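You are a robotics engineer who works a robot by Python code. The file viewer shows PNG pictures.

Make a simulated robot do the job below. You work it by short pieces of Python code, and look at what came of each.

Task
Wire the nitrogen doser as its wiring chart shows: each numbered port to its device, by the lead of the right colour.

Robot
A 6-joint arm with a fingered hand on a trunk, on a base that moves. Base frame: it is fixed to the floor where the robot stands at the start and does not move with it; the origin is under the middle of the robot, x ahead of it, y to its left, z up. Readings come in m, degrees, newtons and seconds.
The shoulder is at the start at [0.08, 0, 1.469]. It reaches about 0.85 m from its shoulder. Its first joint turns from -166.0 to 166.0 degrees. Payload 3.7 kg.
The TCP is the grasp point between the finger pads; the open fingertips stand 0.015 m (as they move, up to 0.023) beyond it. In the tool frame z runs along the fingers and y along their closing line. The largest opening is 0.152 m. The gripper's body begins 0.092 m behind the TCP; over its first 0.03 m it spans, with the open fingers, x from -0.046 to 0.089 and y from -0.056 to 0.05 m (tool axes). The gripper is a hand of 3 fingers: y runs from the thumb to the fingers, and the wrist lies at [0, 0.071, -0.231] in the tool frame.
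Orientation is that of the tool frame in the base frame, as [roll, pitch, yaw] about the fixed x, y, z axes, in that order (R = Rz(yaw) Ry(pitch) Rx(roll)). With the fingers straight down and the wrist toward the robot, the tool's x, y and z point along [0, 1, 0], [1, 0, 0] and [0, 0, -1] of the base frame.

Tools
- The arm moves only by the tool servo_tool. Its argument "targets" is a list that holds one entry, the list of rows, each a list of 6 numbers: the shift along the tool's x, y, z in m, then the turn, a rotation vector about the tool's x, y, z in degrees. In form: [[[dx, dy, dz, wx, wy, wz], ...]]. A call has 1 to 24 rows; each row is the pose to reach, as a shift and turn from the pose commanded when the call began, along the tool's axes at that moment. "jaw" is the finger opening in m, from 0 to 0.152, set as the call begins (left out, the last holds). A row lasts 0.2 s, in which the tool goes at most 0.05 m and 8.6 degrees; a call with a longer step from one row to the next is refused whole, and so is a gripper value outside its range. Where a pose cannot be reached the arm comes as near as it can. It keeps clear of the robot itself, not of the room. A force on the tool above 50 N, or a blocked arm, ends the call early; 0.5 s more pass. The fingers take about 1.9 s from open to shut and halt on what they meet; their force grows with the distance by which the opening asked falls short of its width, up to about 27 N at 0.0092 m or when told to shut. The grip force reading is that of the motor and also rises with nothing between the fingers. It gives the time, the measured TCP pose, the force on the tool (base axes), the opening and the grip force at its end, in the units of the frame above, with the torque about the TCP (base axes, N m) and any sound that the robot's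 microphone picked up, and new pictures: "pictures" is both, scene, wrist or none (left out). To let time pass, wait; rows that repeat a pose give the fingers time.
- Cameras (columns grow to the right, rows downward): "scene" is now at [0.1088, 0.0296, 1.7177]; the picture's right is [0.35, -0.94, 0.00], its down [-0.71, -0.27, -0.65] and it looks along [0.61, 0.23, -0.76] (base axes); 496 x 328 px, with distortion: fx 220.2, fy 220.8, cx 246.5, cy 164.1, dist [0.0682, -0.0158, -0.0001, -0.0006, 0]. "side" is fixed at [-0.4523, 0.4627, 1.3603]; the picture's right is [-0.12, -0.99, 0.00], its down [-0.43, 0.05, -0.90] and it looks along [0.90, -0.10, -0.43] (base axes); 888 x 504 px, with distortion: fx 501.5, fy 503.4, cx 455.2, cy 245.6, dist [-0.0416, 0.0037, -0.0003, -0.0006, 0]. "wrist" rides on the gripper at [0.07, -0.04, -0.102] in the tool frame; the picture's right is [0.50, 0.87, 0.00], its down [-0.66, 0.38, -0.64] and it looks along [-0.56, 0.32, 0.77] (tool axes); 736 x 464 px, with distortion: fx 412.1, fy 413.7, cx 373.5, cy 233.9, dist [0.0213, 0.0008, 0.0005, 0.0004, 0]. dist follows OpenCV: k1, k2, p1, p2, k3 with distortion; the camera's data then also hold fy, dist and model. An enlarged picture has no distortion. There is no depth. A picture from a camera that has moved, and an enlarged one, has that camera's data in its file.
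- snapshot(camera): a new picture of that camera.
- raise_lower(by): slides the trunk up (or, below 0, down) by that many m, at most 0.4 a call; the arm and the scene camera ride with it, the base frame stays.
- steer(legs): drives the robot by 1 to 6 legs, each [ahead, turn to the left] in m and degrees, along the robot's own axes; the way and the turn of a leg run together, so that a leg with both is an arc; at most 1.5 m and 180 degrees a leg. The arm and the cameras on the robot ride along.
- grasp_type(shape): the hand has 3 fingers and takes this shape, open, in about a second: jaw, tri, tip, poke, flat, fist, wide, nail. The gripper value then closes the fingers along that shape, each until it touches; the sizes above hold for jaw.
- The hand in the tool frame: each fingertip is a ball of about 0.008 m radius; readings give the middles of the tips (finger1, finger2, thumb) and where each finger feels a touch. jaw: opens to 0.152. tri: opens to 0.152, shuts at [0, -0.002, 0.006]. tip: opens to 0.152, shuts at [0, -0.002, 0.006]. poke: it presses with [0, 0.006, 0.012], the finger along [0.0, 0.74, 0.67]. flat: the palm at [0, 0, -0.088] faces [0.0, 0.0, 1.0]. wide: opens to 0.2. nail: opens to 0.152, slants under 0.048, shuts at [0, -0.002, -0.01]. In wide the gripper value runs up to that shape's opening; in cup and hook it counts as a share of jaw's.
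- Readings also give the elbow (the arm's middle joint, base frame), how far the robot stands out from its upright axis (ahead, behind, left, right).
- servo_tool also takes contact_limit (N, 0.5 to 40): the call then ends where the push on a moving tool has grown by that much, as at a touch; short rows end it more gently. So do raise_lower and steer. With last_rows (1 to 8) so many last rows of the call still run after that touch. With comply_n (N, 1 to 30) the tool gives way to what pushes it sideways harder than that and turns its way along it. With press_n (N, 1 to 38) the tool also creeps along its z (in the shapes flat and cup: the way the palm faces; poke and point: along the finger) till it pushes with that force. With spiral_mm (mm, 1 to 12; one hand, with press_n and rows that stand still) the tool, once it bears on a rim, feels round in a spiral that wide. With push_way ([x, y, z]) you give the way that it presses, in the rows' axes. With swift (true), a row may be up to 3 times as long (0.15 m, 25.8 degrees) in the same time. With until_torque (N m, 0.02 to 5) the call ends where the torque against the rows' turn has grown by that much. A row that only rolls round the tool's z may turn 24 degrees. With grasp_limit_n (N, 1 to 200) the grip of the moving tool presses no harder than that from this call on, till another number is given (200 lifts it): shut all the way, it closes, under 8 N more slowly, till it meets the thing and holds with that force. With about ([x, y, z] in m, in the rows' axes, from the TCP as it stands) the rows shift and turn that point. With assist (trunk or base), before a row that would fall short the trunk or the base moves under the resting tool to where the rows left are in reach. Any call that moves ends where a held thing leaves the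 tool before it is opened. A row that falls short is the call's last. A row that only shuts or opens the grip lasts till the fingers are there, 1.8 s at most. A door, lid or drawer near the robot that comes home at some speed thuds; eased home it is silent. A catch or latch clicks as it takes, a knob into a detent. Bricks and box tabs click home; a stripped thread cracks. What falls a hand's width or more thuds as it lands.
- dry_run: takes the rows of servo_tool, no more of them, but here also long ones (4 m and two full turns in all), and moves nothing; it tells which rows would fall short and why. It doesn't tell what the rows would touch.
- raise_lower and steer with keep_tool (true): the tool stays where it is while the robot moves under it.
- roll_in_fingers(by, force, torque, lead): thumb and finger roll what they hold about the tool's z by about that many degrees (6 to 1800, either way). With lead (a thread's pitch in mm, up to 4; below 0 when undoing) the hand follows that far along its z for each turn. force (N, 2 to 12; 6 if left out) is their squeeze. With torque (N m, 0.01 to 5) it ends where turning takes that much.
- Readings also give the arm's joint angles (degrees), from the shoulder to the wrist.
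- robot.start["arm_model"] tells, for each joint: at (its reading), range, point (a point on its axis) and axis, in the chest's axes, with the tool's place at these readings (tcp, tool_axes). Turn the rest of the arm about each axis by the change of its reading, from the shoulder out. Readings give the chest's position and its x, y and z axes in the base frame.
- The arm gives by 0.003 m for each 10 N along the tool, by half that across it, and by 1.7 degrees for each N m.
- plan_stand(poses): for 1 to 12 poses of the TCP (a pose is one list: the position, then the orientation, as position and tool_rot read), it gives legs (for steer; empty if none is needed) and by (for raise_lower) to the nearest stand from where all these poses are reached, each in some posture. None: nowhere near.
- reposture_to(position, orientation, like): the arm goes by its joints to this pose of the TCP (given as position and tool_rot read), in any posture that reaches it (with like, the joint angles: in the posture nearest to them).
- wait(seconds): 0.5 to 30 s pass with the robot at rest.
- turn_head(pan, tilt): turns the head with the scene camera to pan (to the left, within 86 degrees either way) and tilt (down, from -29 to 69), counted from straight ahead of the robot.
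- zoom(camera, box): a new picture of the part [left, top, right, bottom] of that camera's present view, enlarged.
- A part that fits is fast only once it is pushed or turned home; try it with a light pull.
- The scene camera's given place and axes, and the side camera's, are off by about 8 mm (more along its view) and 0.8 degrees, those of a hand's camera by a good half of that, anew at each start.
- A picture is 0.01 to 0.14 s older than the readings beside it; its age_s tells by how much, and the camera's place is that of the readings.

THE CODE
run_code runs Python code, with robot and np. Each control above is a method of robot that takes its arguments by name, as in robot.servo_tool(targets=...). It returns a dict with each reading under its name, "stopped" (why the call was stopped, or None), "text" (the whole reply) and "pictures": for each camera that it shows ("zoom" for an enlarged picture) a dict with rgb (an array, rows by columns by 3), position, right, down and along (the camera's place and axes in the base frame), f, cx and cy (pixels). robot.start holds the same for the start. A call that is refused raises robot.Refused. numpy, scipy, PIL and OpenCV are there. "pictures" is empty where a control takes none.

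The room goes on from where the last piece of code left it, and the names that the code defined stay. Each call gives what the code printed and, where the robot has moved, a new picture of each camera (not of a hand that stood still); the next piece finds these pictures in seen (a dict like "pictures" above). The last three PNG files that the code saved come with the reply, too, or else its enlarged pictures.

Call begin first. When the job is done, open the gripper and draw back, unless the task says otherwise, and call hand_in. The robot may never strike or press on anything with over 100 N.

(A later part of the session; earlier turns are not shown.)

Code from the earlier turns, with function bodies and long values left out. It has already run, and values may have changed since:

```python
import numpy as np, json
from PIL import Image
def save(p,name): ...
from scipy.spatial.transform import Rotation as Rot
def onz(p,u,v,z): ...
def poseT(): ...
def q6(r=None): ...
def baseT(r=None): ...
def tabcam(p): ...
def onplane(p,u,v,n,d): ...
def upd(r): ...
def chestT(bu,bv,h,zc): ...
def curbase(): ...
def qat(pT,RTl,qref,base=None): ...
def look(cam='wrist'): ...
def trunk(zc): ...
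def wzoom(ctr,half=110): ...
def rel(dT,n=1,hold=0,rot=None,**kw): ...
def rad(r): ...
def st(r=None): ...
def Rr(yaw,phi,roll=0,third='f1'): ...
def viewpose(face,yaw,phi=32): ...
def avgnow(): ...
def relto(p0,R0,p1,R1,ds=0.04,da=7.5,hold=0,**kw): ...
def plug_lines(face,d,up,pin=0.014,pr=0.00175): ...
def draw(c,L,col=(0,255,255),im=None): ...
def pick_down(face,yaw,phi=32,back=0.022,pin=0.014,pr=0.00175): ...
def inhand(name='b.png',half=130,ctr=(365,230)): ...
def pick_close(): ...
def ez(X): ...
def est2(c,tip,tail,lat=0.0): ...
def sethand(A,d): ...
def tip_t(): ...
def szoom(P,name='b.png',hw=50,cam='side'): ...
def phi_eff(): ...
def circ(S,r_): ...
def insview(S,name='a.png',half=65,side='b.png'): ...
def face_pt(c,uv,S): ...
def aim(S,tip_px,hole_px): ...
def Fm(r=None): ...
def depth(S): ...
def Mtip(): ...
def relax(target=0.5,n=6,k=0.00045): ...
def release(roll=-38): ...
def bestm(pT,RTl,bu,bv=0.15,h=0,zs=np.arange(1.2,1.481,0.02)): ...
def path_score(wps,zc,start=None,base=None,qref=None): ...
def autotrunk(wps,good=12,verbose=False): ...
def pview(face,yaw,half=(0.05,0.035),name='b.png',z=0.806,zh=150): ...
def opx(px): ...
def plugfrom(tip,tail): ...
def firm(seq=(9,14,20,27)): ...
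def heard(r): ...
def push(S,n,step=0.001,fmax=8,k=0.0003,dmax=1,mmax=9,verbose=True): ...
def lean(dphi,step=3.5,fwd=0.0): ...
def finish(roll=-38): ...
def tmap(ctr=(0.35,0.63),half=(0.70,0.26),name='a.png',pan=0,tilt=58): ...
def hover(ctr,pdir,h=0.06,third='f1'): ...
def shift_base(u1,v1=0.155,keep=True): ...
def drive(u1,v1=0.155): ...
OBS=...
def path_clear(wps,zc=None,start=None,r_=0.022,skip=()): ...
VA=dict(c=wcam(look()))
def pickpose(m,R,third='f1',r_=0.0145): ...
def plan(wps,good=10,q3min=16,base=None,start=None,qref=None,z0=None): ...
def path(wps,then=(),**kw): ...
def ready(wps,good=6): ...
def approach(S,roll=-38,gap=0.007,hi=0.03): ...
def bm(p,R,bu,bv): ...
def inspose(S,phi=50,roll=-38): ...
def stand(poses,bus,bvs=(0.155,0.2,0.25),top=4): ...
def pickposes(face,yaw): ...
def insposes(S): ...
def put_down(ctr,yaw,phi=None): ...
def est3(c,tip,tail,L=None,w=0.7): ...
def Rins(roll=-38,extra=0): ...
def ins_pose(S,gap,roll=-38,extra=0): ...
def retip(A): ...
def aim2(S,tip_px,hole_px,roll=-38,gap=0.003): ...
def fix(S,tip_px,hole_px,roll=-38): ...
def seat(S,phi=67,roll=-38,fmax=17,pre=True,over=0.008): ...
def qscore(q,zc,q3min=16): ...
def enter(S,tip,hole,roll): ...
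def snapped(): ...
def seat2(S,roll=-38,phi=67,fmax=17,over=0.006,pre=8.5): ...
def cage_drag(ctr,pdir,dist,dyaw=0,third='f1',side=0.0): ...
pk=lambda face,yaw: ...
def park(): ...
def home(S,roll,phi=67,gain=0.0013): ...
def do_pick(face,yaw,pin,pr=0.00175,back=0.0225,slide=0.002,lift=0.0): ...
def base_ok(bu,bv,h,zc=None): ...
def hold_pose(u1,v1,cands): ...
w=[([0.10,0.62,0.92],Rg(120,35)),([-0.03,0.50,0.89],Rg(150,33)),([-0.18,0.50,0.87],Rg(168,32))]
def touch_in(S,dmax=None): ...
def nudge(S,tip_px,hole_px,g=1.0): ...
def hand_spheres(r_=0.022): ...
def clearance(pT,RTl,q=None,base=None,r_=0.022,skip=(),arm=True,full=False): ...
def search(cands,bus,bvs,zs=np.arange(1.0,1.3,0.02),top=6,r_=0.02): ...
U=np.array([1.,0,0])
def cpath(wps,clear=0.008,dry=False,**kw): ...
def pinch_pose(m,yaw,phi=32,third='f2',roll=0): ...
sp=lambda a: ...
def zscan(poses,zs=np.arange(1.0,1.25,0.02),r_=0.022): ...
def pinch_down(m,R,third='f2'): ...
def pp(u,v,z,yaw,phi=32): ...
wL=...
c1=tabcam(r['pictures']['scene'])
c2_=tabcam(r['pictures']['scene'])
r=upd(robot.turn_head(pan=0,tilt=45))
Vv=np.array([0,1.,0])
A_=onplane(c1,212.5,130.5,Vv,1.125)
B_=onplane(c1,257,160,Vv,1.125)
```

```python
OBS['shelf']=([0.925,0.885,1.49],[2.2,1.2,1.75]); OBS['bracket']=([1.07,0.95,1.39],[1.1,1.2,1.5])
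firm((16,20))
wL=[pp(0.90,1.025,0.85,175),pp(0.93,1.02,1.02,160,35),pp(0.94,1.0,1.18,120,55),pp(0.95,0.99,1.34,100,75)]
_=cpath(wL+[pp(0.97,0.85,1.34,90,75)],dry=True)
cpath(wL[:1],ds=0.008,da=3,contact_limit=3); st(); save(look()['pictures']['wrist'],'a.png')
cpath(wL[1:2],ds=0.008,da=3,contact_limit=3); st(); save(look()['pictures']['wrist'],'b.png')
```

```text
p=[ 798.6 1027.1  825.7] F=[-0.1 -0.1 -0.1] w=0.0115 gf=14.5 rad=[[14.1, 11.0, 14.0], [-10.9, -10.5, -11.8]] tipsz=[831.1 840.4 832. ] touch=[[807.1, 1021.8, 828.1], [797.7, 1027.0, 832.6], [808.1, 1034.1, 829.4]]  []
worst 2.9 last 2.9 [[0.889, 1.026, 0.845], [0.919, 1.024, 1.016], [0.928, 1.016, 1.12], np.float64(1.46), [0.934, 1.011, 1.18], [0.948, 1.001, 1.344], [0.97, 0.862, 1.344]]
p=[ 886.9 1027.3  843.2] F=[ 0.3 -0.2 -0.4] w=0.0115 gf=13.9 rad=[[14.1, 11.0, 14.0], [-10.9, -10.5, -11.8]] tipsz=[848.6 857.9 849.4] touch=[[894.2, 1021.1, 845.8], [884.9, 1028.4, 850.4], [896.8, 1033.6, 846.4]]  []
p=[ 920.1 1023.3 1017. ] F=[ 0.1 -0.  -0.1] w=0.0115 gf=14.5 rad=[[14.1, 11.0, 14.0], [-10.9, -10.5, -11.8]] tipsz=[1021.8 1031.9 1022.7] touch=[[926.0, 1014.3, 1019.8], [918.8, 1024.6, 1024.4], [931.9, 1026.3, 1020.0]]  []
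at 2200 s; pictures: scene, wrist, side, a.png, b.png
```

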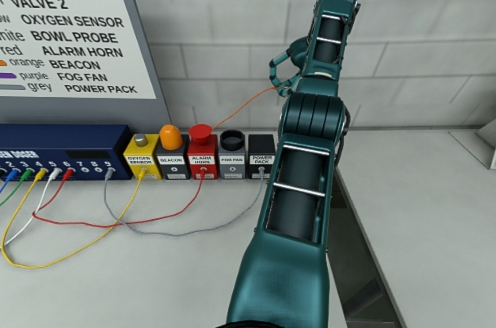

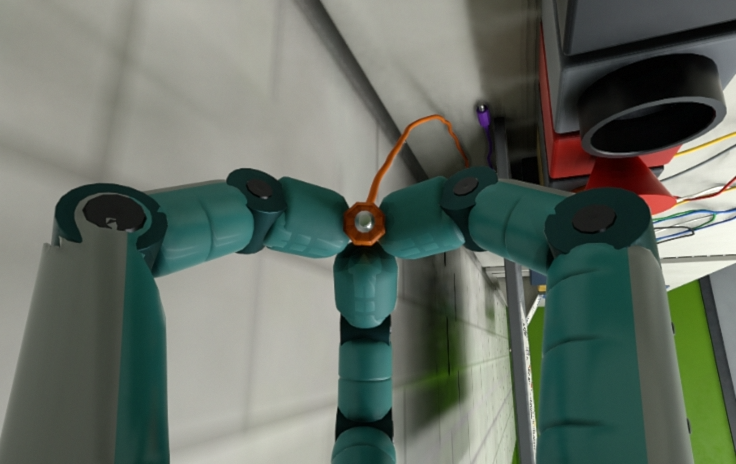

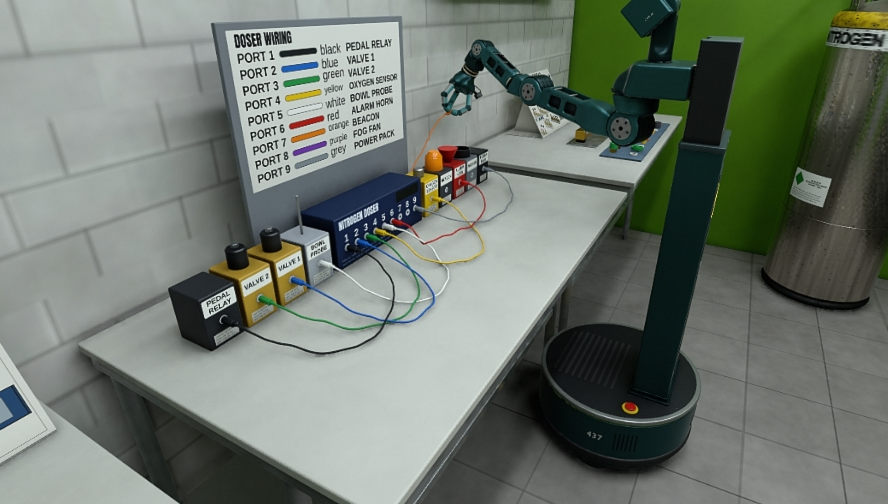

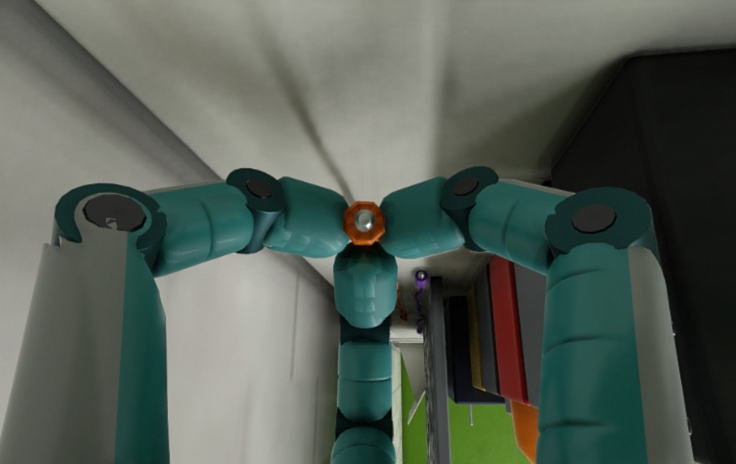

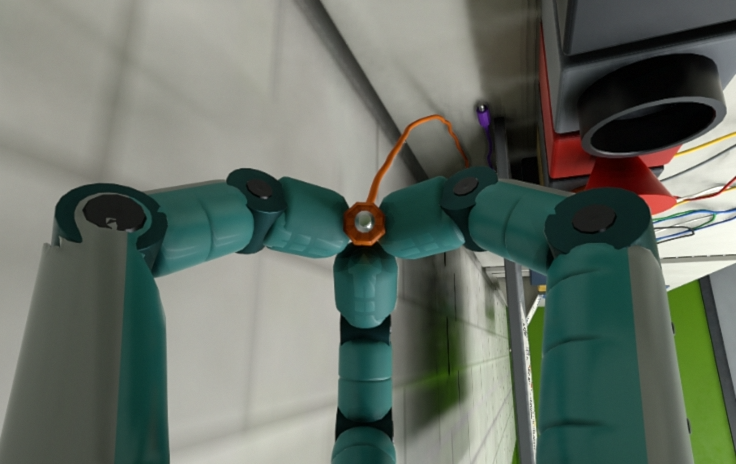

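```python
cpath(wL[2:],ds=0.01,da=3,contact_limit=3); st(); print(q6(),curbase()[0])
r=upd(robot.turn_head(pan=0,tilt=42)); szoom([0.8,1.0,0.95],'a.png',hw=60,cam='scene')
```

```text
p=[ 949.3 1002.8 1344.8] F=[-0.3 -1.   0.2] w=0.0107 gf=13.7 rad=[[14.1, 11.0, 14.0], [-10.9, -10.5, -11.8]] tipsz=[1340.7 1358.2 1341.2] touch=[[945.3, 993.2, 1340.8], [951.0, 1000.8, 1351.2], [957.9, 994.0, 1341.3]]  []
[  13.1   56.7  105.8  -15.2 -104.   -71.2] [0.8313 0.2957 1.3587]
at 2222 s; pictures: scene, wrist, side, a.png
```

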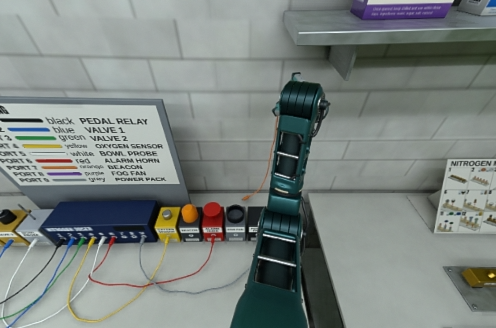

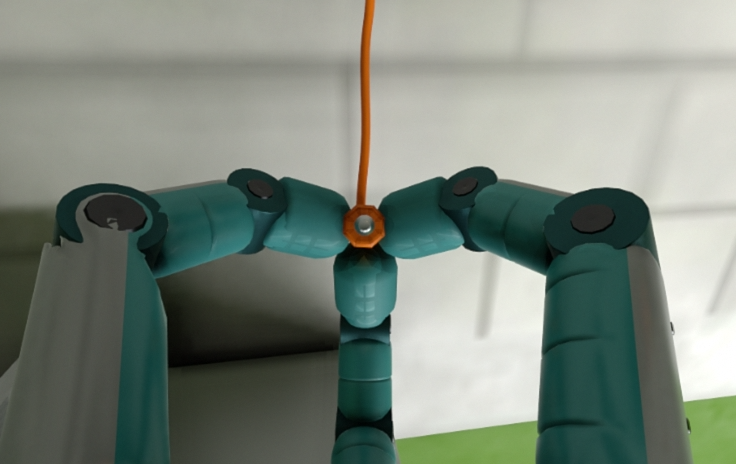

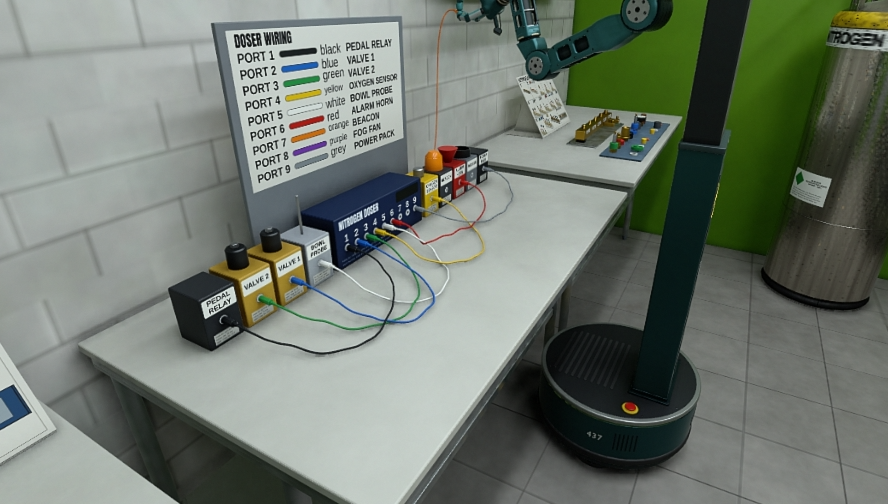

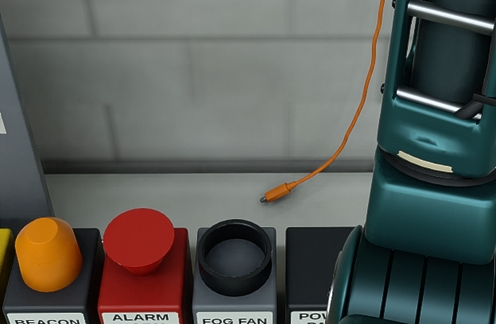

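```python
cpath([pp(0.995,0.985,1.355,90,75)],ds=0.008,da=3,contact_limit=3); st()
szoom([0.88,1.0,0.85],'a.png',hw=50,cam='scene')
r=upd(robot.steer(legs=[[-0.16,0]],contact_limit=4)); st(); print(baseT())
r=upd(robot.turn_head(pan=0,tilt=45)); szoom([0.93,0.93,0.85],'b.png',hw=60,cam='scene'); szoom([0.93,0.9,0.9],'c.png',hw=90)
```

```text
p=[ 994.4  995.5 1359.3] F=[ 0.7 -0.6 -0.7] w=0.0107 gf=13.5 rad=[[14.1, 11.0, 14.0], [-10.9, -10.5, -11.8]] tipsz=[1355.1 1372.6 1355.5] touch=[[989.0, 986.8, 1355.4], [995.0, 993.4, 1365.5], [1000.4, 985.6, 1355.8]]  []
p=[ 995.4  835.8 1357.8] F=[-0.1  0.1 -0.8] w=0.0111 gf=13.3 rad=[[14.1, 11.0, 14.0], [-10.9, -10.5, -11.8]] tipsz=[1353.7 1371.1 1354. ] touch=[[989.7, 826.7, 1353.8], [995.1, 833.2, 1362.9], [1002.3, 826.0, 1353.8]]  []
(np.float64(0.8332085517429896), np.float64(0.13545925329171832), np.float64(-0.20000000000000284))
at 2233 s; pictures: scene, wrist, side, a.png, b.png, c.png
```

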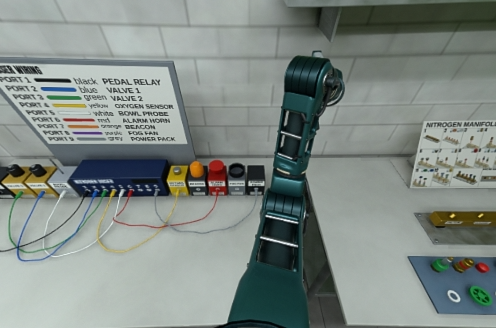

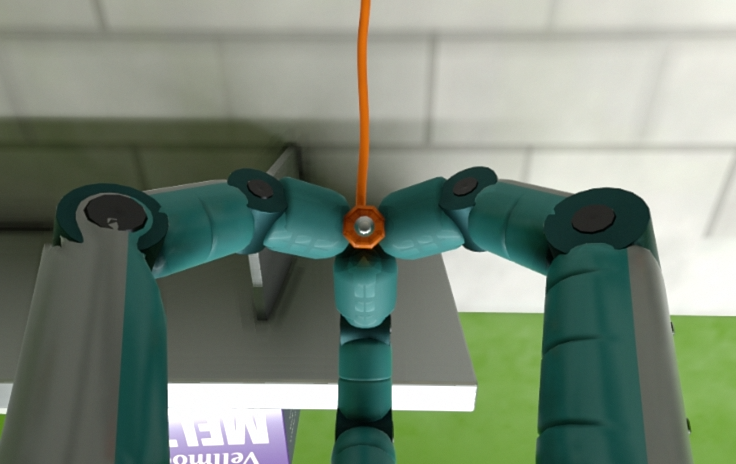

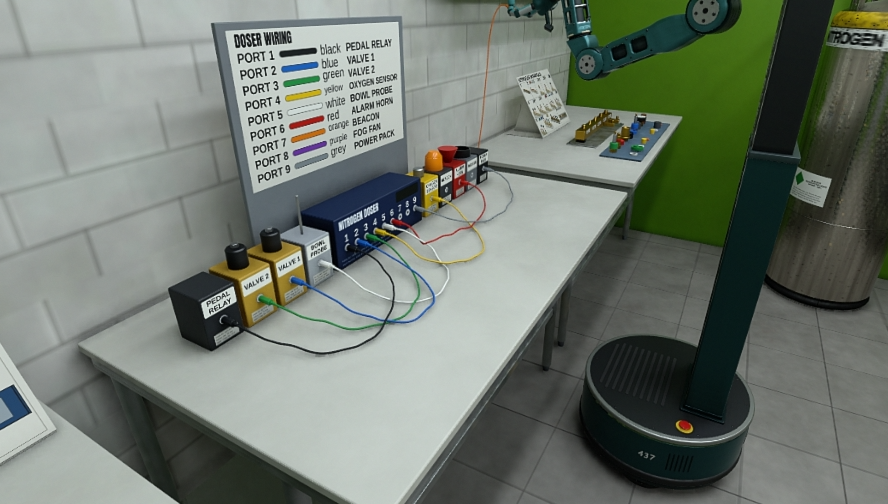

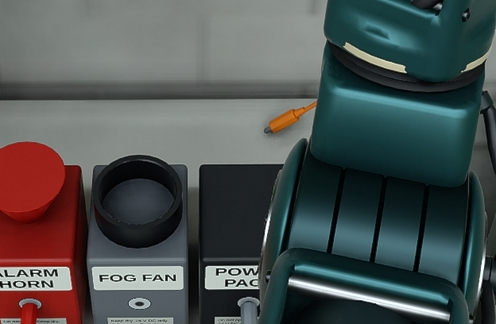

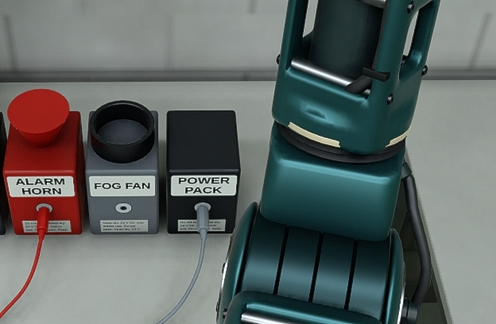

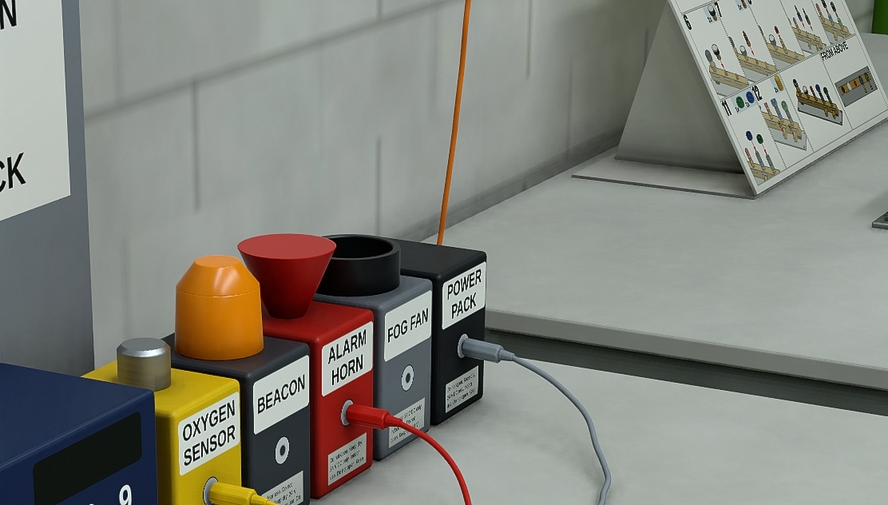

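```python
r=rel([-0.028,0,0],n=4,contact_limit=3)
r=upd(robot.steer(legs=[[-0.16,0]],contact_limit=4)); st(); szoom([0.95,0.8,0.85],'a.png',hw=90)
r=rel([-0.015,0,0],n=3,contact_limit=3)
r=upd(robot.steer(legs=[[-0.17,0]],contact_limit=4)); st(); print(baseT()); szoom([0.93,0.65,0.85],'b.png',hw=90)
```

```text
p=[ 963.6  676.2 1359.8] F=[-0.1 -0.6  0.1] w=0.0111 gf=14.6 rad=[[14.1, 11.0, 14.0], [-10.9, -10.5, -11.8]] tipsz=[1355.7 1373.1 1356. ] touch=[[957.1, 668.1, 1354.9], [964.4, 673.1, 1365.5], [970.6, 666.7, 1355.6]]  []
p=[ 950.8  505.1 1360.5] F=[-0.1 -0.1  0.6] w=0.0111 gf=14.2 rad=[[14.1, 11.0, 14.0], [-10.9, -10.5, -11.8]] tipsz=[1356.4 1373.8 1356.7] touch=[[944.8, 496.8, 1356.5], [951.6, 502.8, 1367.0], [957.3, 495.7, 1356.5]]  []
(np.float64(0.829939174802538), np.float64(-0.1972446859311608), np.float64(0.0))
at 2245 s; pictures: scene, wrist, side, a.png, b.png
```

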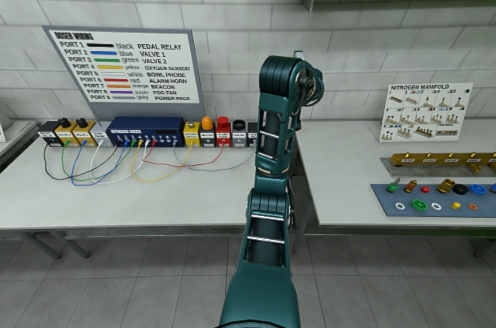

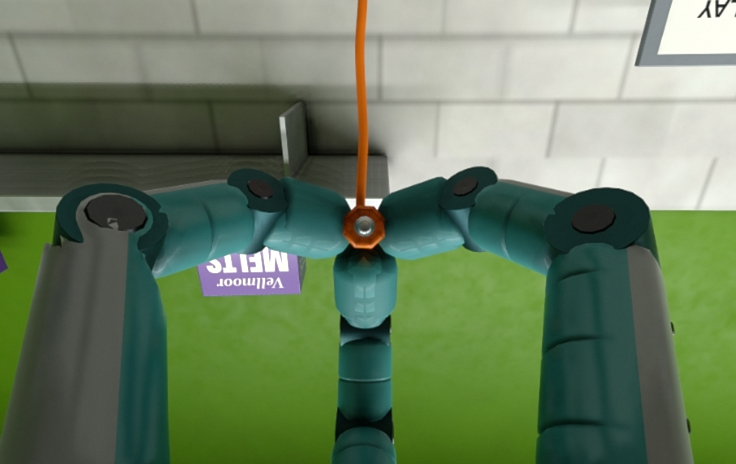

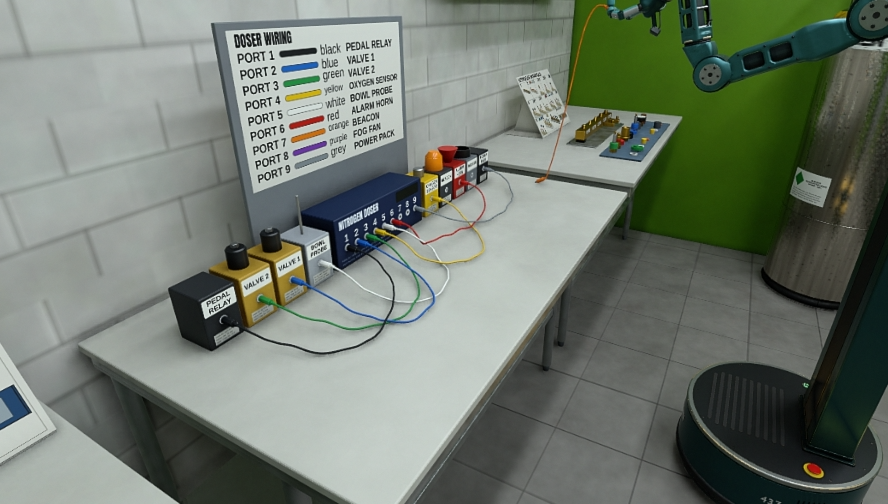

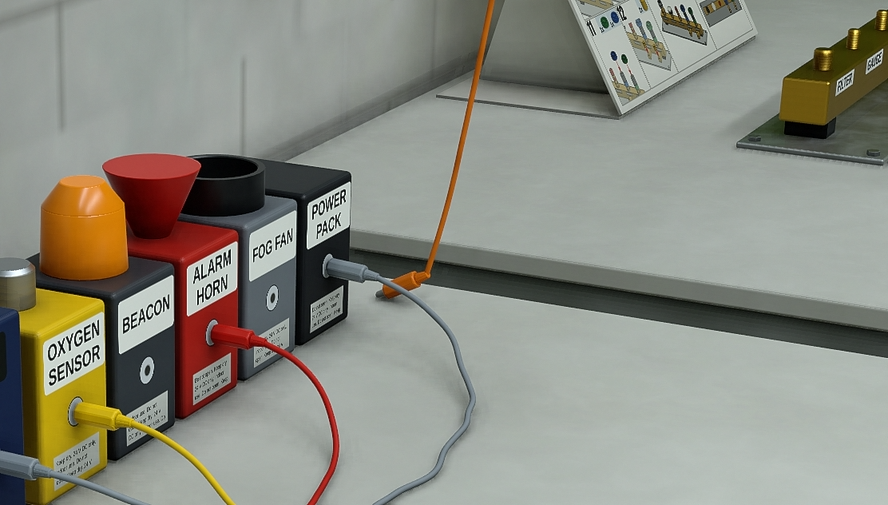

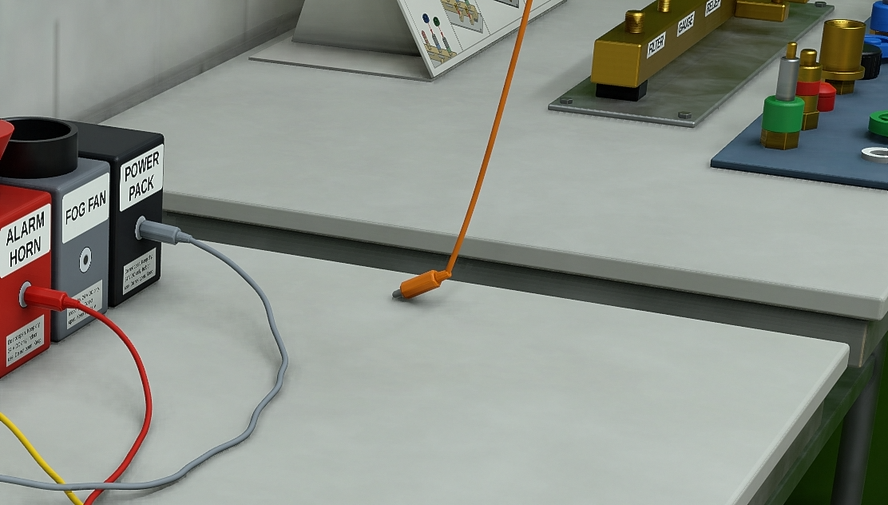

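```python
cpath([pp(0.88,0.43,1.35,90,72),pp(0.80,0.45,1.20,70,55)],ds=0.01,da=3); st()
ready([poseT()],good=20)
print([round(base_ok(0.83,v,0)) for v in (-0.1,0,0.05,0.1)])
w=[pp(0.66,0.46,1.02,35,40),pp(0.52,0.50,0.88,0,32),pp(0.46,0.53,0.85,-15,32)]
for bv in (-0.197,-0.1,0,0.1,0.2): print(bv,[round(bm(p,R,0.83,bv)) for p,R in w])
szoom([0.85,0.55,0.85],'a.png',hw=110)
```

```text
worst -2.1 last -2.1 [np.float64(1.46), [0.88, 0.442, 1.354], [0.804, 0.462, 1.2]]
Traceback (most recent call last):
  File "code212", line 1, in <module>
    cpath([pp(0.88,0.43,1.35,90,72),pp(0.80,0.45,1.20,70,55)],ds=0.01,da=3); st()
    ~~~~~^^^^^^^^^^^^^^^^^^^^^^^^^^^^^^^^^^^^^^^^^^^^^^^^^^^^^^^^^^^^^^^^^^
  File "code200", line 9, in cpath
    if worst<1.5: raise RuntimeError('no path')
                  ^^^^^^^^^^^^^^^^^^^^^^^^^^^^^
RuntimeError: no path
at 2245 s; pictures: none, as the robot has not moved
```

```python
import inspect
print(OBS)
print(q6(), baseT(), curbase()[0]); st()
```

```text
{'wall': ([-3, 1.115, 0], [3, 2, 3]), 'chart': ([-0.003, 0.984, 0.8], [0.6, 0.998, 1.35]), 'doser': ([0.118, 0.853, 0.8], [0.48, 0.99, 0.93]), 'shelf': ([0.925, 0.885, 1.49], [2.2, 1.2, 1.75]), 'oxy': ([0.49500000000000005, 0.854, 0.8], [0.5710000000000001, 0.946, 0.915]), 'oxytop': ([0.5, 0.866, 0.9], [0.5660000000000001, 0.934, 0.945]), 'beacon': ([0.58, 0.854, 0.8], [0.656, 0.946, 0.915]), 'beacontop': ([0.591, 0.87, 0.9], [0.645, 0.926, 0.968]), 'horn': ([0.6639999999999999, 0.854, 0.8], [0.74, 0.946, 0.915]), 'horntop': ([0.67, 0.866, 0.9], [0.734, 0.93, 0.964]), 'fog': ([0.748, 0.854, 0.8], [0.8240000000000001, 0.946, 0.915]), 'fogtop': ([0.756, 0.868, 0.9], [0.816, 0.93, 0.938]), 'power': ([0.833, 0.857, 0.8], [0.911, 0.946, 0.915]), 'probe': ([0.028000000000000004, 0.854, 0.8],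 [0.10400000000000001, 0.946, 0.918]), 'probetop': ([0.033, 0.866, 0.9], [0.099, 0.934, 1.0]), 'v1': ([-0.055999999999999994, 0.854, 0.8], [0.02, 0.946, 0.918]), 'v1top': ([-0.051000000000000004, 0.866, 0.9], [0.015000000000000003, 0.934, 0.965]), 'v2': ([-0.13999999999999999, 0.854, 0.8], [-0.064, 0.946, 0.918]), 'v2top': ([-0.135, 0.866, 0.9], [-0.06899999999999999, 0.934, 0.965]), 'pedal': ([-0.224, 0.854, 0.8], [-0.148, 0.946, 0.918]), 'bracket': ([1.07, 0.95, 1.39], [1.1, 1.2, 1.5])}
[   8.2   58.4  106.5  -28.5 -107.5  -67.6] (np.float64(0.829939174802538), np.float64(-0.1972446859311608), np.float64(0.0)) [ 0.8321 -0.1956  1.3582]
p=[ 950.8  505.1 1360.5] F=[-0.1 -0.1  0.6] w=0.0111 gf=14.2 rad=[[14.1, 11.0, 14.0], [-10.9, -10.5, -11.8]] tipsz=[1356.4 1373.8 1356.7] touch=[[944.8, 496.8, 1356.5], [951.6, 502.8, 1367.0], [957.3, 495.7, 1356.5]]  []
at 2245 s; pictures: none, as the robot has not moved
```

```python
r=robot.snapshot(camera='side'); Image.fromarray(r['pictures']['side']['rgb']).save('a.png')
r=robot.snapshot(camera='scene'); Image.fromarray(r['pictures']['scene']['rgb']).resize((992,656)).save('b.png')
r=robot.snapshot(camera='wrist'); Image.fromarray(r['pictures']['wrist']['rgb']).save('c.png')
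```

```text
at 2245 s; pictures: a.png, b.png, c.png
```

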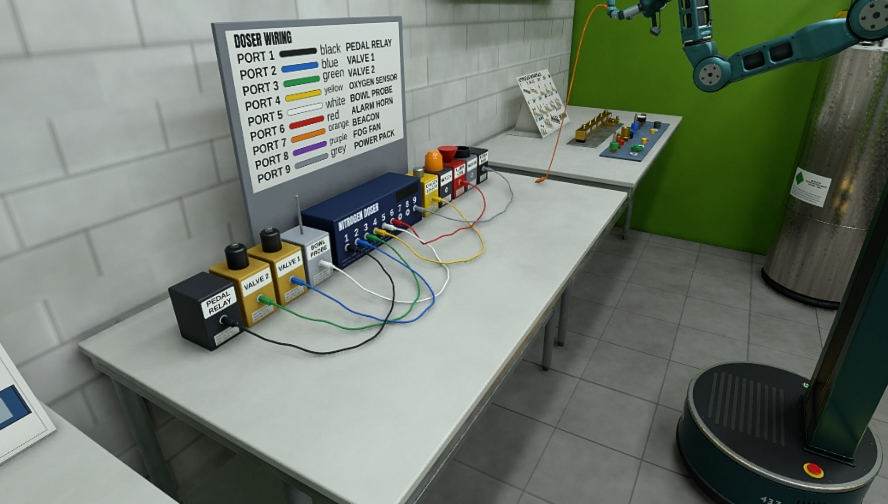

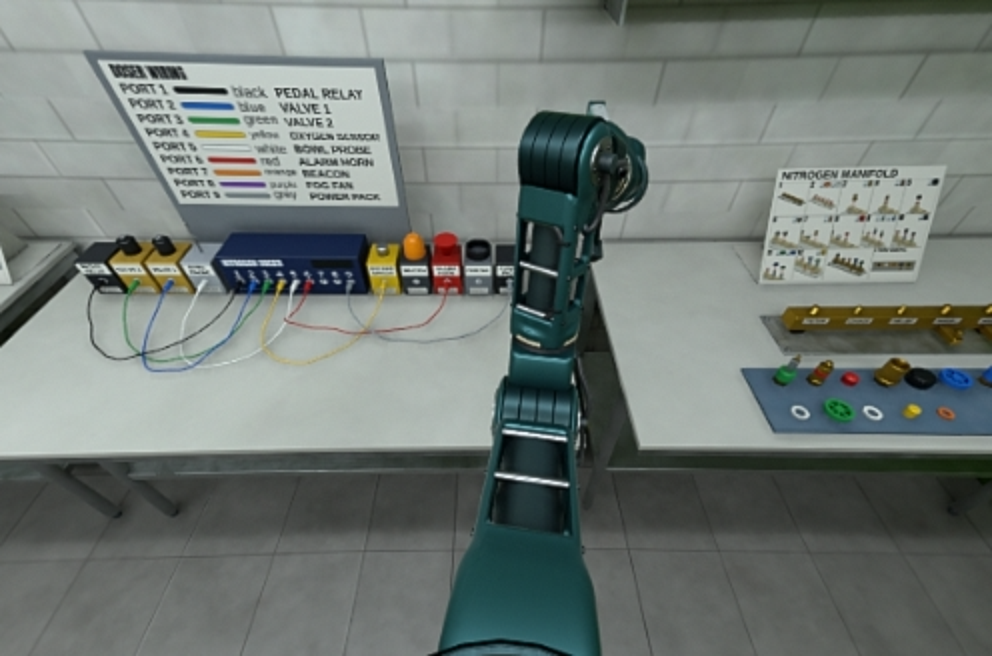

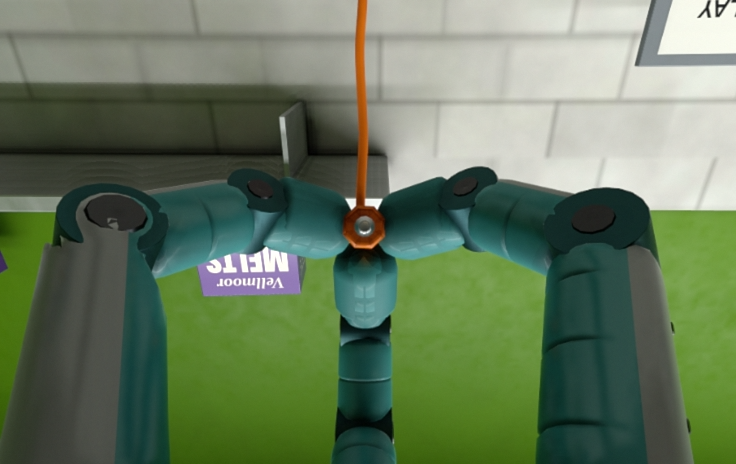

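```python
c={
'A':[pp(0.88,0.48,1.32,90,70),pp(0.80,0.48,1.22,75,55)],
'B':[pp(0.86,0.48,1.30,85,70),pp(0.76,0.48,1.18,70,55),pp(0.66,0.47,1.04,45,42)],
'C':[pp(0.86,0.46,1.30,85,72),pp(0.76,0.45,1.18,70,60),pp(0.66,0.46,1.04,45,45)],
'D':[pp(0.86,0.46,1.30,85,72),pp(0.76,0.45,1.18,70,60),pp(0.66,0.46,1.04,45,45),pp(0.56,0.48,0.92,20,35)],
'E':[pp(0.86,0.46,1.30,85,72),pp(0.76,0.45,1.18,70,60),pp(0.66,0.46,1.04,45,45),pp(0.56,0.48,0.92,20,35),pp(0.48,0.50,0.85,0,32)],
}
for k,w in c.items():
    print(k); cpath(w,dry=True)
```

```text
A
worst 1.9 last 1.9 [np.float64(1.46), [0.88, 0.492, 1.323], [0.803, 0.492, 1.22]]
B
worst -99.0 last -99.0 [np.float64(1.46), [0.861, 0.492, 1.303], [0.764, 0.492, 1.18], [0.712, 0.484, 1.102], np.float64(1.44), [0.669, 0.479, 1.037]]
C
worst -99.0 last -99.0 [np.float64(1.46), [0.861, 0.472, 1.304], [0.764, 0.462, 1.181], [0.669, 0.469, 1.038]]
D
worst -99.0 last -99.0 [np.float64(1.46), [0.861, 0.472, 1.304], [0.764, 0.462, 1.181], [0.669, 0.469, 1.038], [0.571, 0.484, 0.916]]
E
worst -99.0 last -99.0 [np.float64(1.46), [0.861, 0.472, 1.304], [0.764, 0.462, 1.181], [0.669, 0.469, 1.038], [0.571, 0.484, 0.916], [0.491, 0.5, 0.845]]
at 2245 s; pictures: none, as the robot has not moved
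```

```python
print([ (j['range']) for j in robot.start['arm_model']['joints']] if 'joints' in robot.start['arm_model'] else robot.start['arm_model'])
def trace(w,base,zc,q=None):
    q=q6() if q is None else q
    p0,R0=poseT()
    for p,R in w:
        rv=Rot.from_matrix(R@R0.T).as_rotvec()
        for s in (0.33,0.66,1):
            qq=qat(p0+(p-p0)*s,Rot.from_rotvec(rv*s).as_matrix()@R0,q,chestT(*base,zc))
            if qq is None: print('  none',(p0+(p-p0)*s).round(3)); return
            q=qq
        print('  ',np.round(p,3),q.round(0),round(qscore(q,zc),1))
        p0,R0=p,R
for zc in (1.46,1.36,1.26):
    print(zc); trace(c['E'],baseT(),zc)
```

```text
{'at': [-8.76, 39.96, 0.0, 35.51, 6.21, -115.0, 9.37], 'range': [[-164.0, 164.0], [-66.0, 124.0], [0.0, 0.0], [2.0, 147.0], [-164.0, 164.0], [-115.0, 55.0], [-172.0, 172.0]], 'point': [[0.0799, 0.0, 0.0983], [0.0799, 0.0, 0.0001], [0.1449, 0.01, -0.0784], [0.3231, 0.0375, -0.239], [0.3946, 0.0485, -0.294], [0.5648, 0.0747, -0.3386], [0.5198, 0.0747, -0.3923]], 'axis': [[0.0, 0.0, -1.0], [0.1524, -0.9883, 0.0], [0.0, 0.0, 0.0], [0.1524, -0.9883, 0.0], [0.9567, 0.1475, -0.251], [0.1246, -0.9867, -0.1047], [-0.6427, 0.0001, -0.7661]], 'slides': [False, False, False, False, False, False, False], 'tcp': [0.4941, 0.0747, -0.5692], 'tool_axes': [[0.0001, 1.0, 0.0001], [1.0, -0.0001, 0.0001], [0.0001, 0.0001, -1.0]]}
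1.46
   [0.861 0.472 1.304] [  -7.   35.  114.  -44. -102.  -54.] 12.8
   [0.764 0.462 1.181] [ -23.   37.   88.  -55. -113.  -26.] 2.0
  none [0.669 0.469 1.038]
1.36
   [0.861 0.472 1.304] [  -7.   50.  114.  -47. -113.  -65.] 2.5
   [0.764 0.462 1.181] [ -23.   46.   93.  -61. -121.  -40.] -6.1
  none [0.669 0.469 1.038]
1.26
   [0.861 0.472 1.304] [  -7.   66.  108.  -51. -119.  -73.] -3.9
   [0.764 0.462 1.181] [ -23.   59.   92.  -68. -126.  -53.] -11.0
  none [0.669 0.469 1.038]
at 2245 s; pictures: none, as the robot has not moved
```

```python
c={
'A':[pp(0.86,0.47,1.28,88,72),pp(0.76,0.46,1.15,85,65),pp(0.66,0.46,1.02,75,55)],
'B':[pp(0.86,0.47,1.28,88,72),pp(0.76,0.46,1.15,85,65),pp(0.66,0.46,1.02,75,55),pp(0.58,0.46,0.93,60,45)],
'C':[pp(0.86,0.47,1.28,88,72),pp(0.76,0.46,1.15,85,65),pp(0.66,0.46,1.02,75,55),pp(0.58,0.46,0.93,60,45),pp(0.52,0.47,0.88,40,35)],
}
for k,w in c.items():
    print(k); cpath(w,dry=True)
for w in [pp(0.58,0.46,0.93,60,45),pp(0.52,0.47,0.88,40,35),pp(0.48,0.49,0.86,15,32),pp(0.46,0.52,0.83,-10,32)]:
    print(w[0].round(3)); stand([w],[0.6,0.7,0.83],(-0.2,-0.1,0.0,0.1),top=12) if False else print({(bu,bv):round(float(bm(*w,bu,bv))) for bu in (0.6,0.7,0.83) for bv in (-0.2,-0.1,0.0,0.1)})
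```

```text
A
worst 7.4 last 12.0 [np.float64(1.4), [0.86, 0.482, 1.284], [0.761, 0.472, 1.152], [0.663, 0.472, 1.02]]
B
worst -99.0 last -99.0 [np.float64(1.4), [0.86, 0.482, 1.284], [0.761, 0.472, 1.152], [0.663, 0.472, 1.02], [0.634, 0.471, 0.986], np.float64(1.3), [0.586, 0.471, 0.928]]
C
worst -99.0 last -99.0 [np.float64(1.4), [0.86, 0.482, 1.284], [0.761, 0.472, 1.152], [0.663, 0.472, 1.02], [0.634, 0.471, 0.986], np.float64(1.3), [0.586, 0.471, 0.928], [0.529, 0.478, 0.876]]
[0.586 0.471 0.928]
{(0.6, -0.2): 20, (0.6, -0.1): 14, (0.6, 0.0): 5, (0.6, 0.1): -2, (0.7, -0.2): 11, (0.7, -0.1): 13, (0.7, 0.0): -1, (0.7, 0.1): -10, (0.83, -0.2): -99, (0.83, -0.1): 9, (0.83, 0.0): 5, (0.83, 0.1): -9}
[0.529 0.478 0.876]
{(0.6, -0.2): -99, (0.6, -0.1): 11, (0.6, 0.0): 4, (0.6, 0.1): -6, (0.7, -0.2): -99, (0.7, -0.1): 4, (0.7, 0.0): 7, (0.7, 0.1): -4, (0.83, -0.2): -99, (0.83, -0.1): -99, (0.83, 0.0): -3, (0.83, 0.1): 8}
[0.491 0.493 0.855]
{(0.6, -0.2): -99, (0.6, -0.1): -13, (0.6, 0.0): 4, (0.6, 0.1): 2, (0.7, -0.2): -99, (0.7, -0.1): -99, (0.7, 0.0): -1, (0.7, 0.1): 10, (0.83, -0.2): -99, (0.83, -0.1): -99, (0.83, 0.0): -99, (0.83, 0.1): -2}
[0.471 0.518 0.825]
{(0.6, -0.2): -99, (0.6, -0.1): -99, (0.6, 0.0): 2, (0.6, 0.1): 14, (0.7, -0.2): -99, (0.7, -0.1): -99, (0.7, 0.0): -10, (0.7, 0.1): 7, (0.83, -0.2): -99, (0.83, -0.1): -99, (0.83, 0.0): -99, (0.83, 0.1): -4}
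at 2245 s; pictures: none, as the robot has not moved
```

```python
cpath(c['A'],ds=0.02,da=5); st(); print(q6())
r=robot.snapshot(camera='side'); Image.fromarray(r['pictures']['side']['rgb']).save('b.png')
tmap((0.62,0.66),(0.45,0.30),'a.png',pan=15,tilt=55)
```

```text
p=[ 663.3  471.8 1020.7] F=[-0.5  0.6  0.6] w=0.0111 gf=13.6 rad=[[14.1, 11.0, 14.0], [-10.9, -10.5, -11.8]] tipsz=[1021.1 1035.7 1021.8] touch=[[655.7, 463.2, 1020.6], [663.7, 471.2, 1027.6], [665.8, 460.2, 1021.5]]  []
[ -31.6   42.2   58.   -46.3 -103.1   -6.1]
at 2255 s; pictures: scene, wrist, side, b.png, a.png
```

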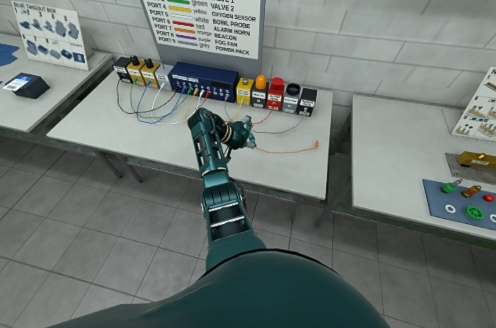

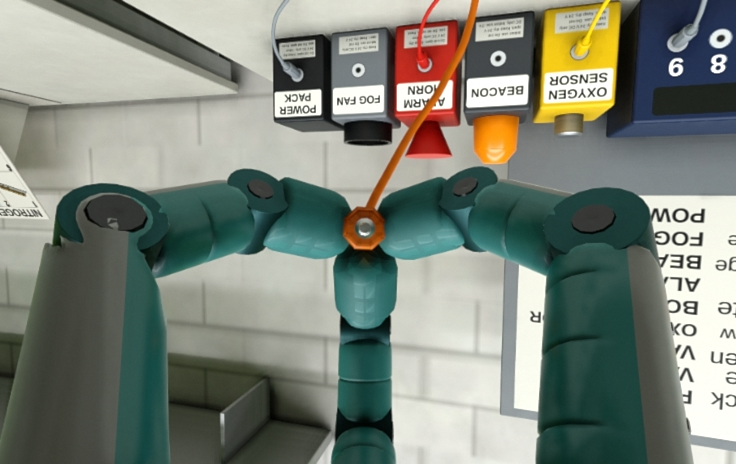

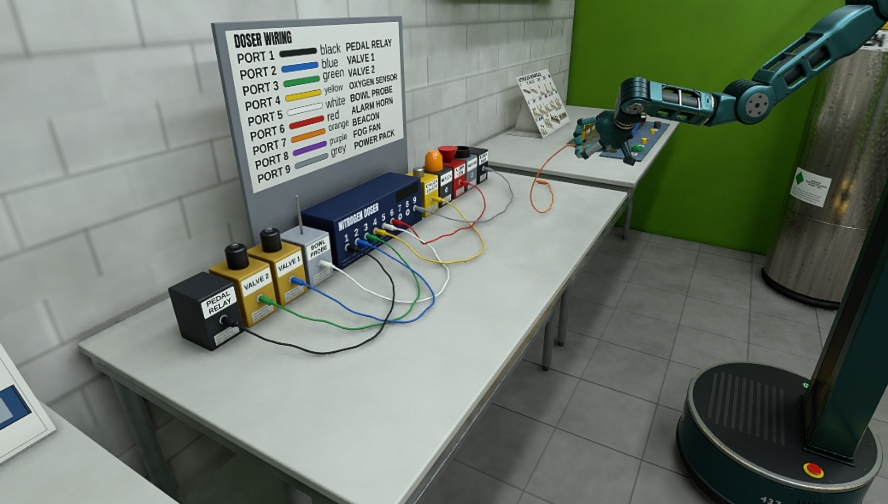

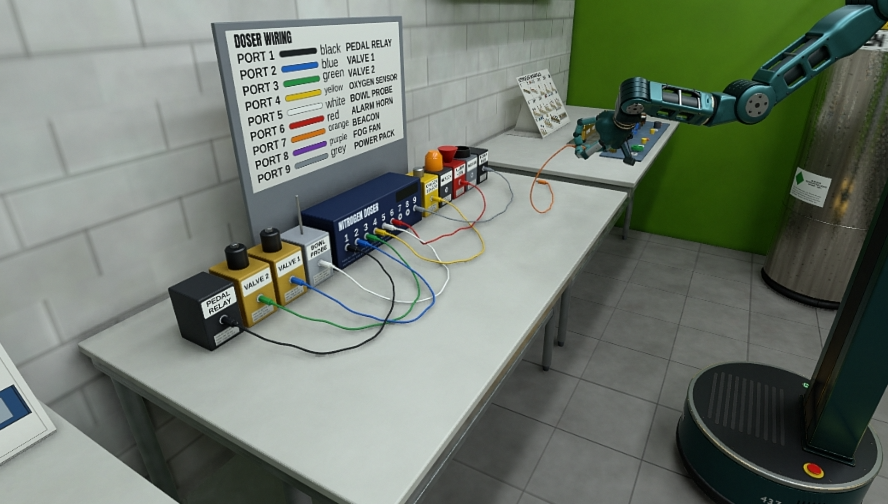

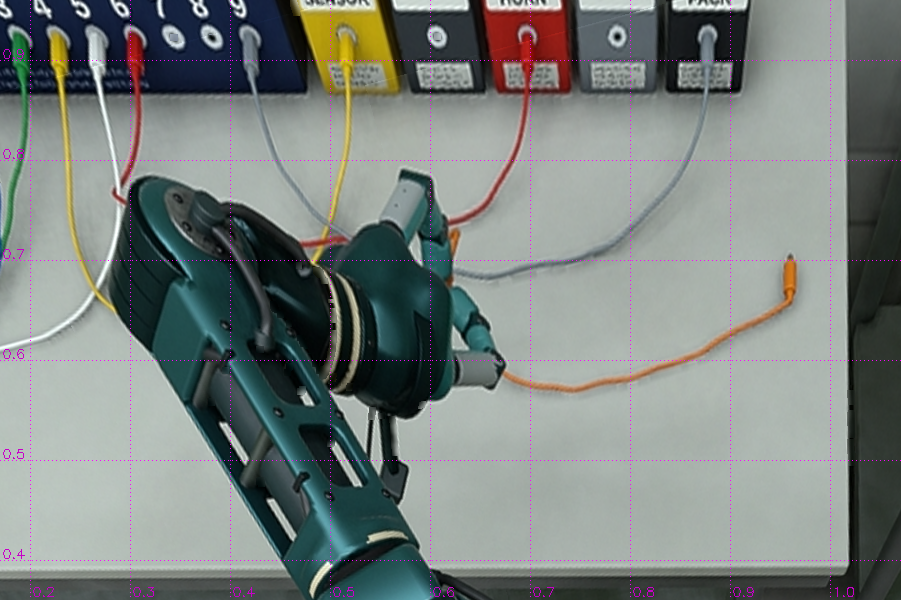

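```python
cands=[(f'{u},{v},{z},{y},{ph}',pp(u,v,z,y,ph)) for (u,v,z) in [(0.66,0.46,1.02),(0.64,0.46,0.97),(0.64,0.48,0.93)] for y in (75,90,60) for ph in (55,45)]
for tgt in [(0.62,-0.08),(0.62,0.0),(0.65,0.08)]:
    print(tgt); hold_pose(*tgt,cands)
```

```text
(0.62, -0.08)
30.1 0.64,0.46,0.97,90,55 1.42 [0.64   0.4723 0.9702]
28.4 0.66,0.46,1.02,90,55 1.46 [0.66   0.4723 1.0202]
25.9 0.64,0.48,0.93,90,55 1.34 [0.64   0.4923 0.9302]
(0.62, 0.0)
23.3 0.64,0.48,0.93,90,55 1.38 [0.64   0.4923 0.9302]
22.7 0.64,0.48,0.93,90,55 1.34 [0.64   0.4923 0.9302]
19.5 0.64,0.46,0.97,90,55 1.38 [0.64   0.4723 0.9702]
(0.65, 0.08)
11.8 0.64,0.48,0.93,90,45 1.38 [0.64   0.4922 0.9281]
5.8 0.64,0.46,0.97,90,45 1.42 [0.64   0.4722 0.9681]
5.4 0.66,0.46,1.02,90,45 1.42 [0.66   0.4722 1.0181]
at 2255 s; pictures: none, as the robot has not moved
```

```python
cpath([pp(0.64,0.48,0.93,90,55)],ds=0.02,da=5); trunk(1.36); st()
shift_base(0.62,0.0,keep=True); st(); print(q6())
for w in [pp(0.58,0.48,0.90,60,45),pp(0.52,0.49,0.87,35,35),pp(0.48,0.50,0.86,10,32),pp(0.46,0.52,0.83,-10,32),pp(0.46,0.52,0.805,-10,32)]:
    print(w[0].round(3),{(bv):round(float(bm(*w,0.62,bv))) for bv in (0.0,0.04,0.08,0.12,0.155)})
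```

```text
p=[636.9 494.6 930.8] F=[0.6 0.1 0.4] w=0.0109 gf=14.1 rad=[[14.1, 11.0, 14.0], [-10.9, -10.5, -11.8]] tipsz=[931.2 945.8 931.9] touch=[[630.3, 484.3, 930.7], [637.4, 494.4, 937.2], [642.8, 483.7, 931.1]]  []
base path margin 25.3 best 1.36 25.7
t=2279.4 T=[0.6398 0.4907 0.9311] F=[-0.5 -0.2 -0.3] w=0.0107 gf=14.0 J=[-9.9, -6.6, 0.0, 119.8, -38.9, -88.1, -40.7] [ 0.622 -0.003  0.2  ]
p=[639.8 490.7 931.1] F=[-0.5 -0.2 -0.3] w=0.0107 gf=14.0 rad=[[14.1, 11.0, 14.0], [-10.9, -10.5, -11.8]] tipsz=[931.4 946.1 932.2] touch=[[634.6, 480.5, 930.1], [640.0, 490.5, 937.6], [645.3, 480.2, 931.7]]  []
[ -9.9  -6.6 119.8 -38.9 -88.1 -40.7]
[0.586 0.491 0.898] {0.0: 10, 0.04: 7, 0.08: 4, 0.12: 1, 0.155: -2}
[0.53  0.497 0.866] {0.0: 14, 0.04: 4, 0.08: -1, 0.12: -4, 0.155: -7}
[0.491 0.502 0.855] {0.0: 6, 0.04: 7, 0.08: 11, 0.12: 3, 0.155: 0}
[0.471 0.518 0.825] {0.0: 0, 0.04: 3, 0.08: 8, 0.12: 12, 0.155: 17}
[0.471 0.518 0.8  ] {0.0: 3, 0.04: 3, 0.08: 11, 0.12: 14, 0.155: 14}
at 2279 s; pictures: scene, wrist, side
```

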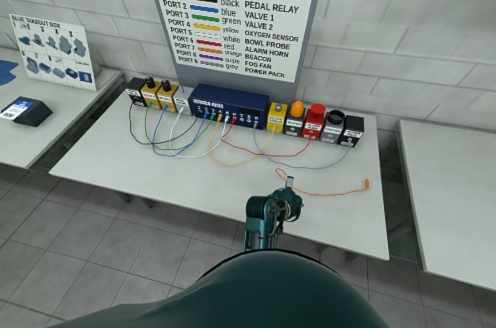

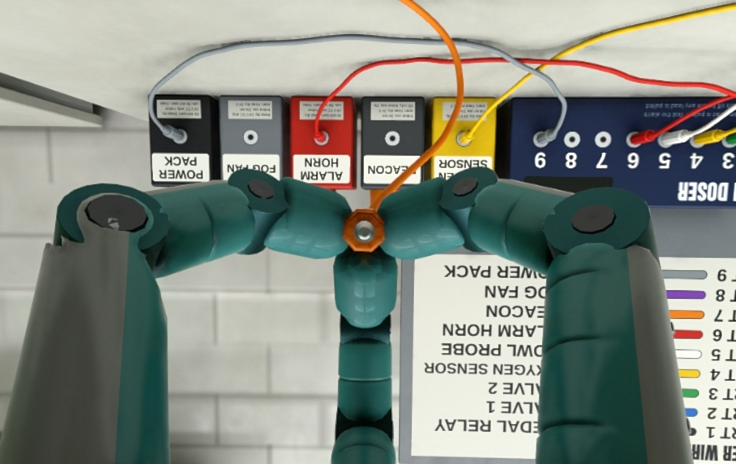

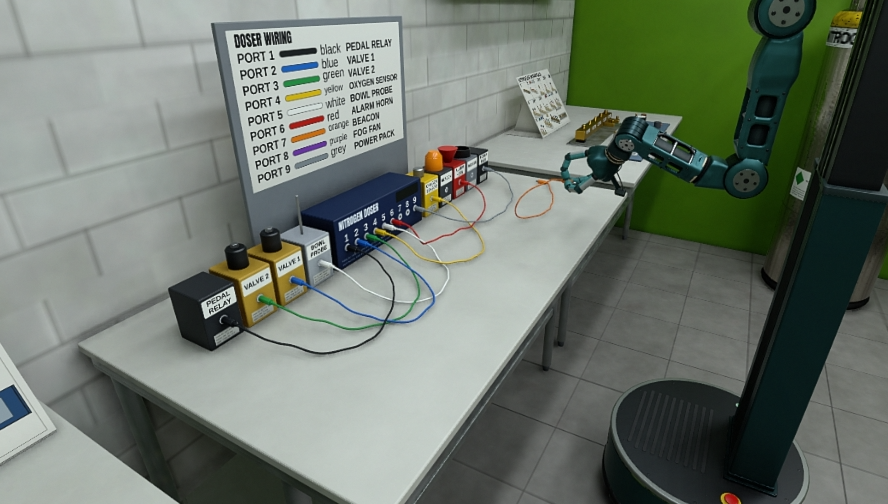

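```python
w=[pp(0.58,0.49,0.90,60,45),pp(0.52,0.50,0.875,35,35),pp(0.49,0.51,0.865,15,32)]
cpath(w,dry=True)
cpath(w,ds=0.02,da=5); st(); print(q6())
print([(bv,round(base_ok(0.62,bv,0),1)) for bv in (0.0,0.04,0.08,0.12,0.155)])
tmap((0.62,0.66),(0.45,0.30),'a.png',pan=0,tilt=58)
```

```text
worst -99.0 last -99.0 [[0.622, 0.494, 0.92], np.float64(1.46), [0.586, 0.501, 0.898], [0.53, 0.507, 0.871], np.float64(1.42), [0.515, 0.51, 0.866], np.float64(1.4), [0.501, 0.513, 0.86]]
worst -99.0 last -99.0 [[0.622, 0.494, 0.92], np.float64(1.46), [0.586, 0.501, 0.898], [0.53, 0.507, 0.871], np.float64(1.42), [0.515, 0.51, 0.866], np.float64(1.4), [0.501, 0.513, 0.86]]
Traceback (most recent call last):
  File "code222", line 3, in <module>
    cpath(w,ds=0.02,da=5); st(); print(q6())
    ~~~~~^^^^^^^^^^^^^^^^
  File "code200", line 9, in cpath
    if worst<1.5: raise RuntimeError('no path')
                  ^^^^^^^^^^^^^^^^^^^^^^^^^^^^^
RuntimeError: no path
at 2279 s; pictures: none, as the robot has not moved
```

```python
for zc in (1.46,1.40,1.34,1.28):
    print(zc); trace(w,baseT(),zc)
for p,R in w: print(clearance(p,R,full=True))
```

```text
1.46
   [0.586 0.501 0.898] [ -25.   13.   74.  -36. -104.    6.] 11.4
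   [0.53  0.507 0.871] [-27.  41.  23. -15. -97.  35.] 6.7
  none [0.52  0.509 0.867]
1.4
   [0.586 0.501 0.898] [ -25.   12.   88.  -39. -114.   -3.] 0.8
   [0.53  0.507 0.871] [ -27.   32.   54.  -17. -119.   29.] -3.5
  none [0.501 0.513 0.86 ]
1.34
   [0.586 0.501 0.898] [ -25.   14.   99.  -44. -124.  -13.] -8.7
   [0.53  0.507 0.871] [ -27.   31.   69.  -20. -132.   23.] -16.7
   [0.501 0.513 0.86 ] [ -25.   44.   44.   -2. -123.   50.] -7.8
1.28
   [0.586 0.501 0.898] [ -25.   17.  108.  -51. -132.  -24.] -16.9
   [0.53  0.507 0.871] [ -27.   33.   79.  -25. -143.   17.] -27.6
   [0.501 0.513 0.86 ] [ -25.   43.   59.   -2. -137.   49.] -21.7
[(np.float64(328.4), 'beacon', 10), (np.float64(329.3), 'oxy', 10), (np.float64(335.3), 'horn', 10)]
[(np.float64(320.2), 'doser', 4), (np.float64(322.4), 'oxy', 12), (np.float64(323.7), 'beacon', 12)]
[(np.float64(283.3), 'doser', 26), (np.float64(296.3), 'oxy', 4), (np.float64(304.6), 'oxytop', 26)]
at 2279 s; pictures: none, as the robot has not moved
```

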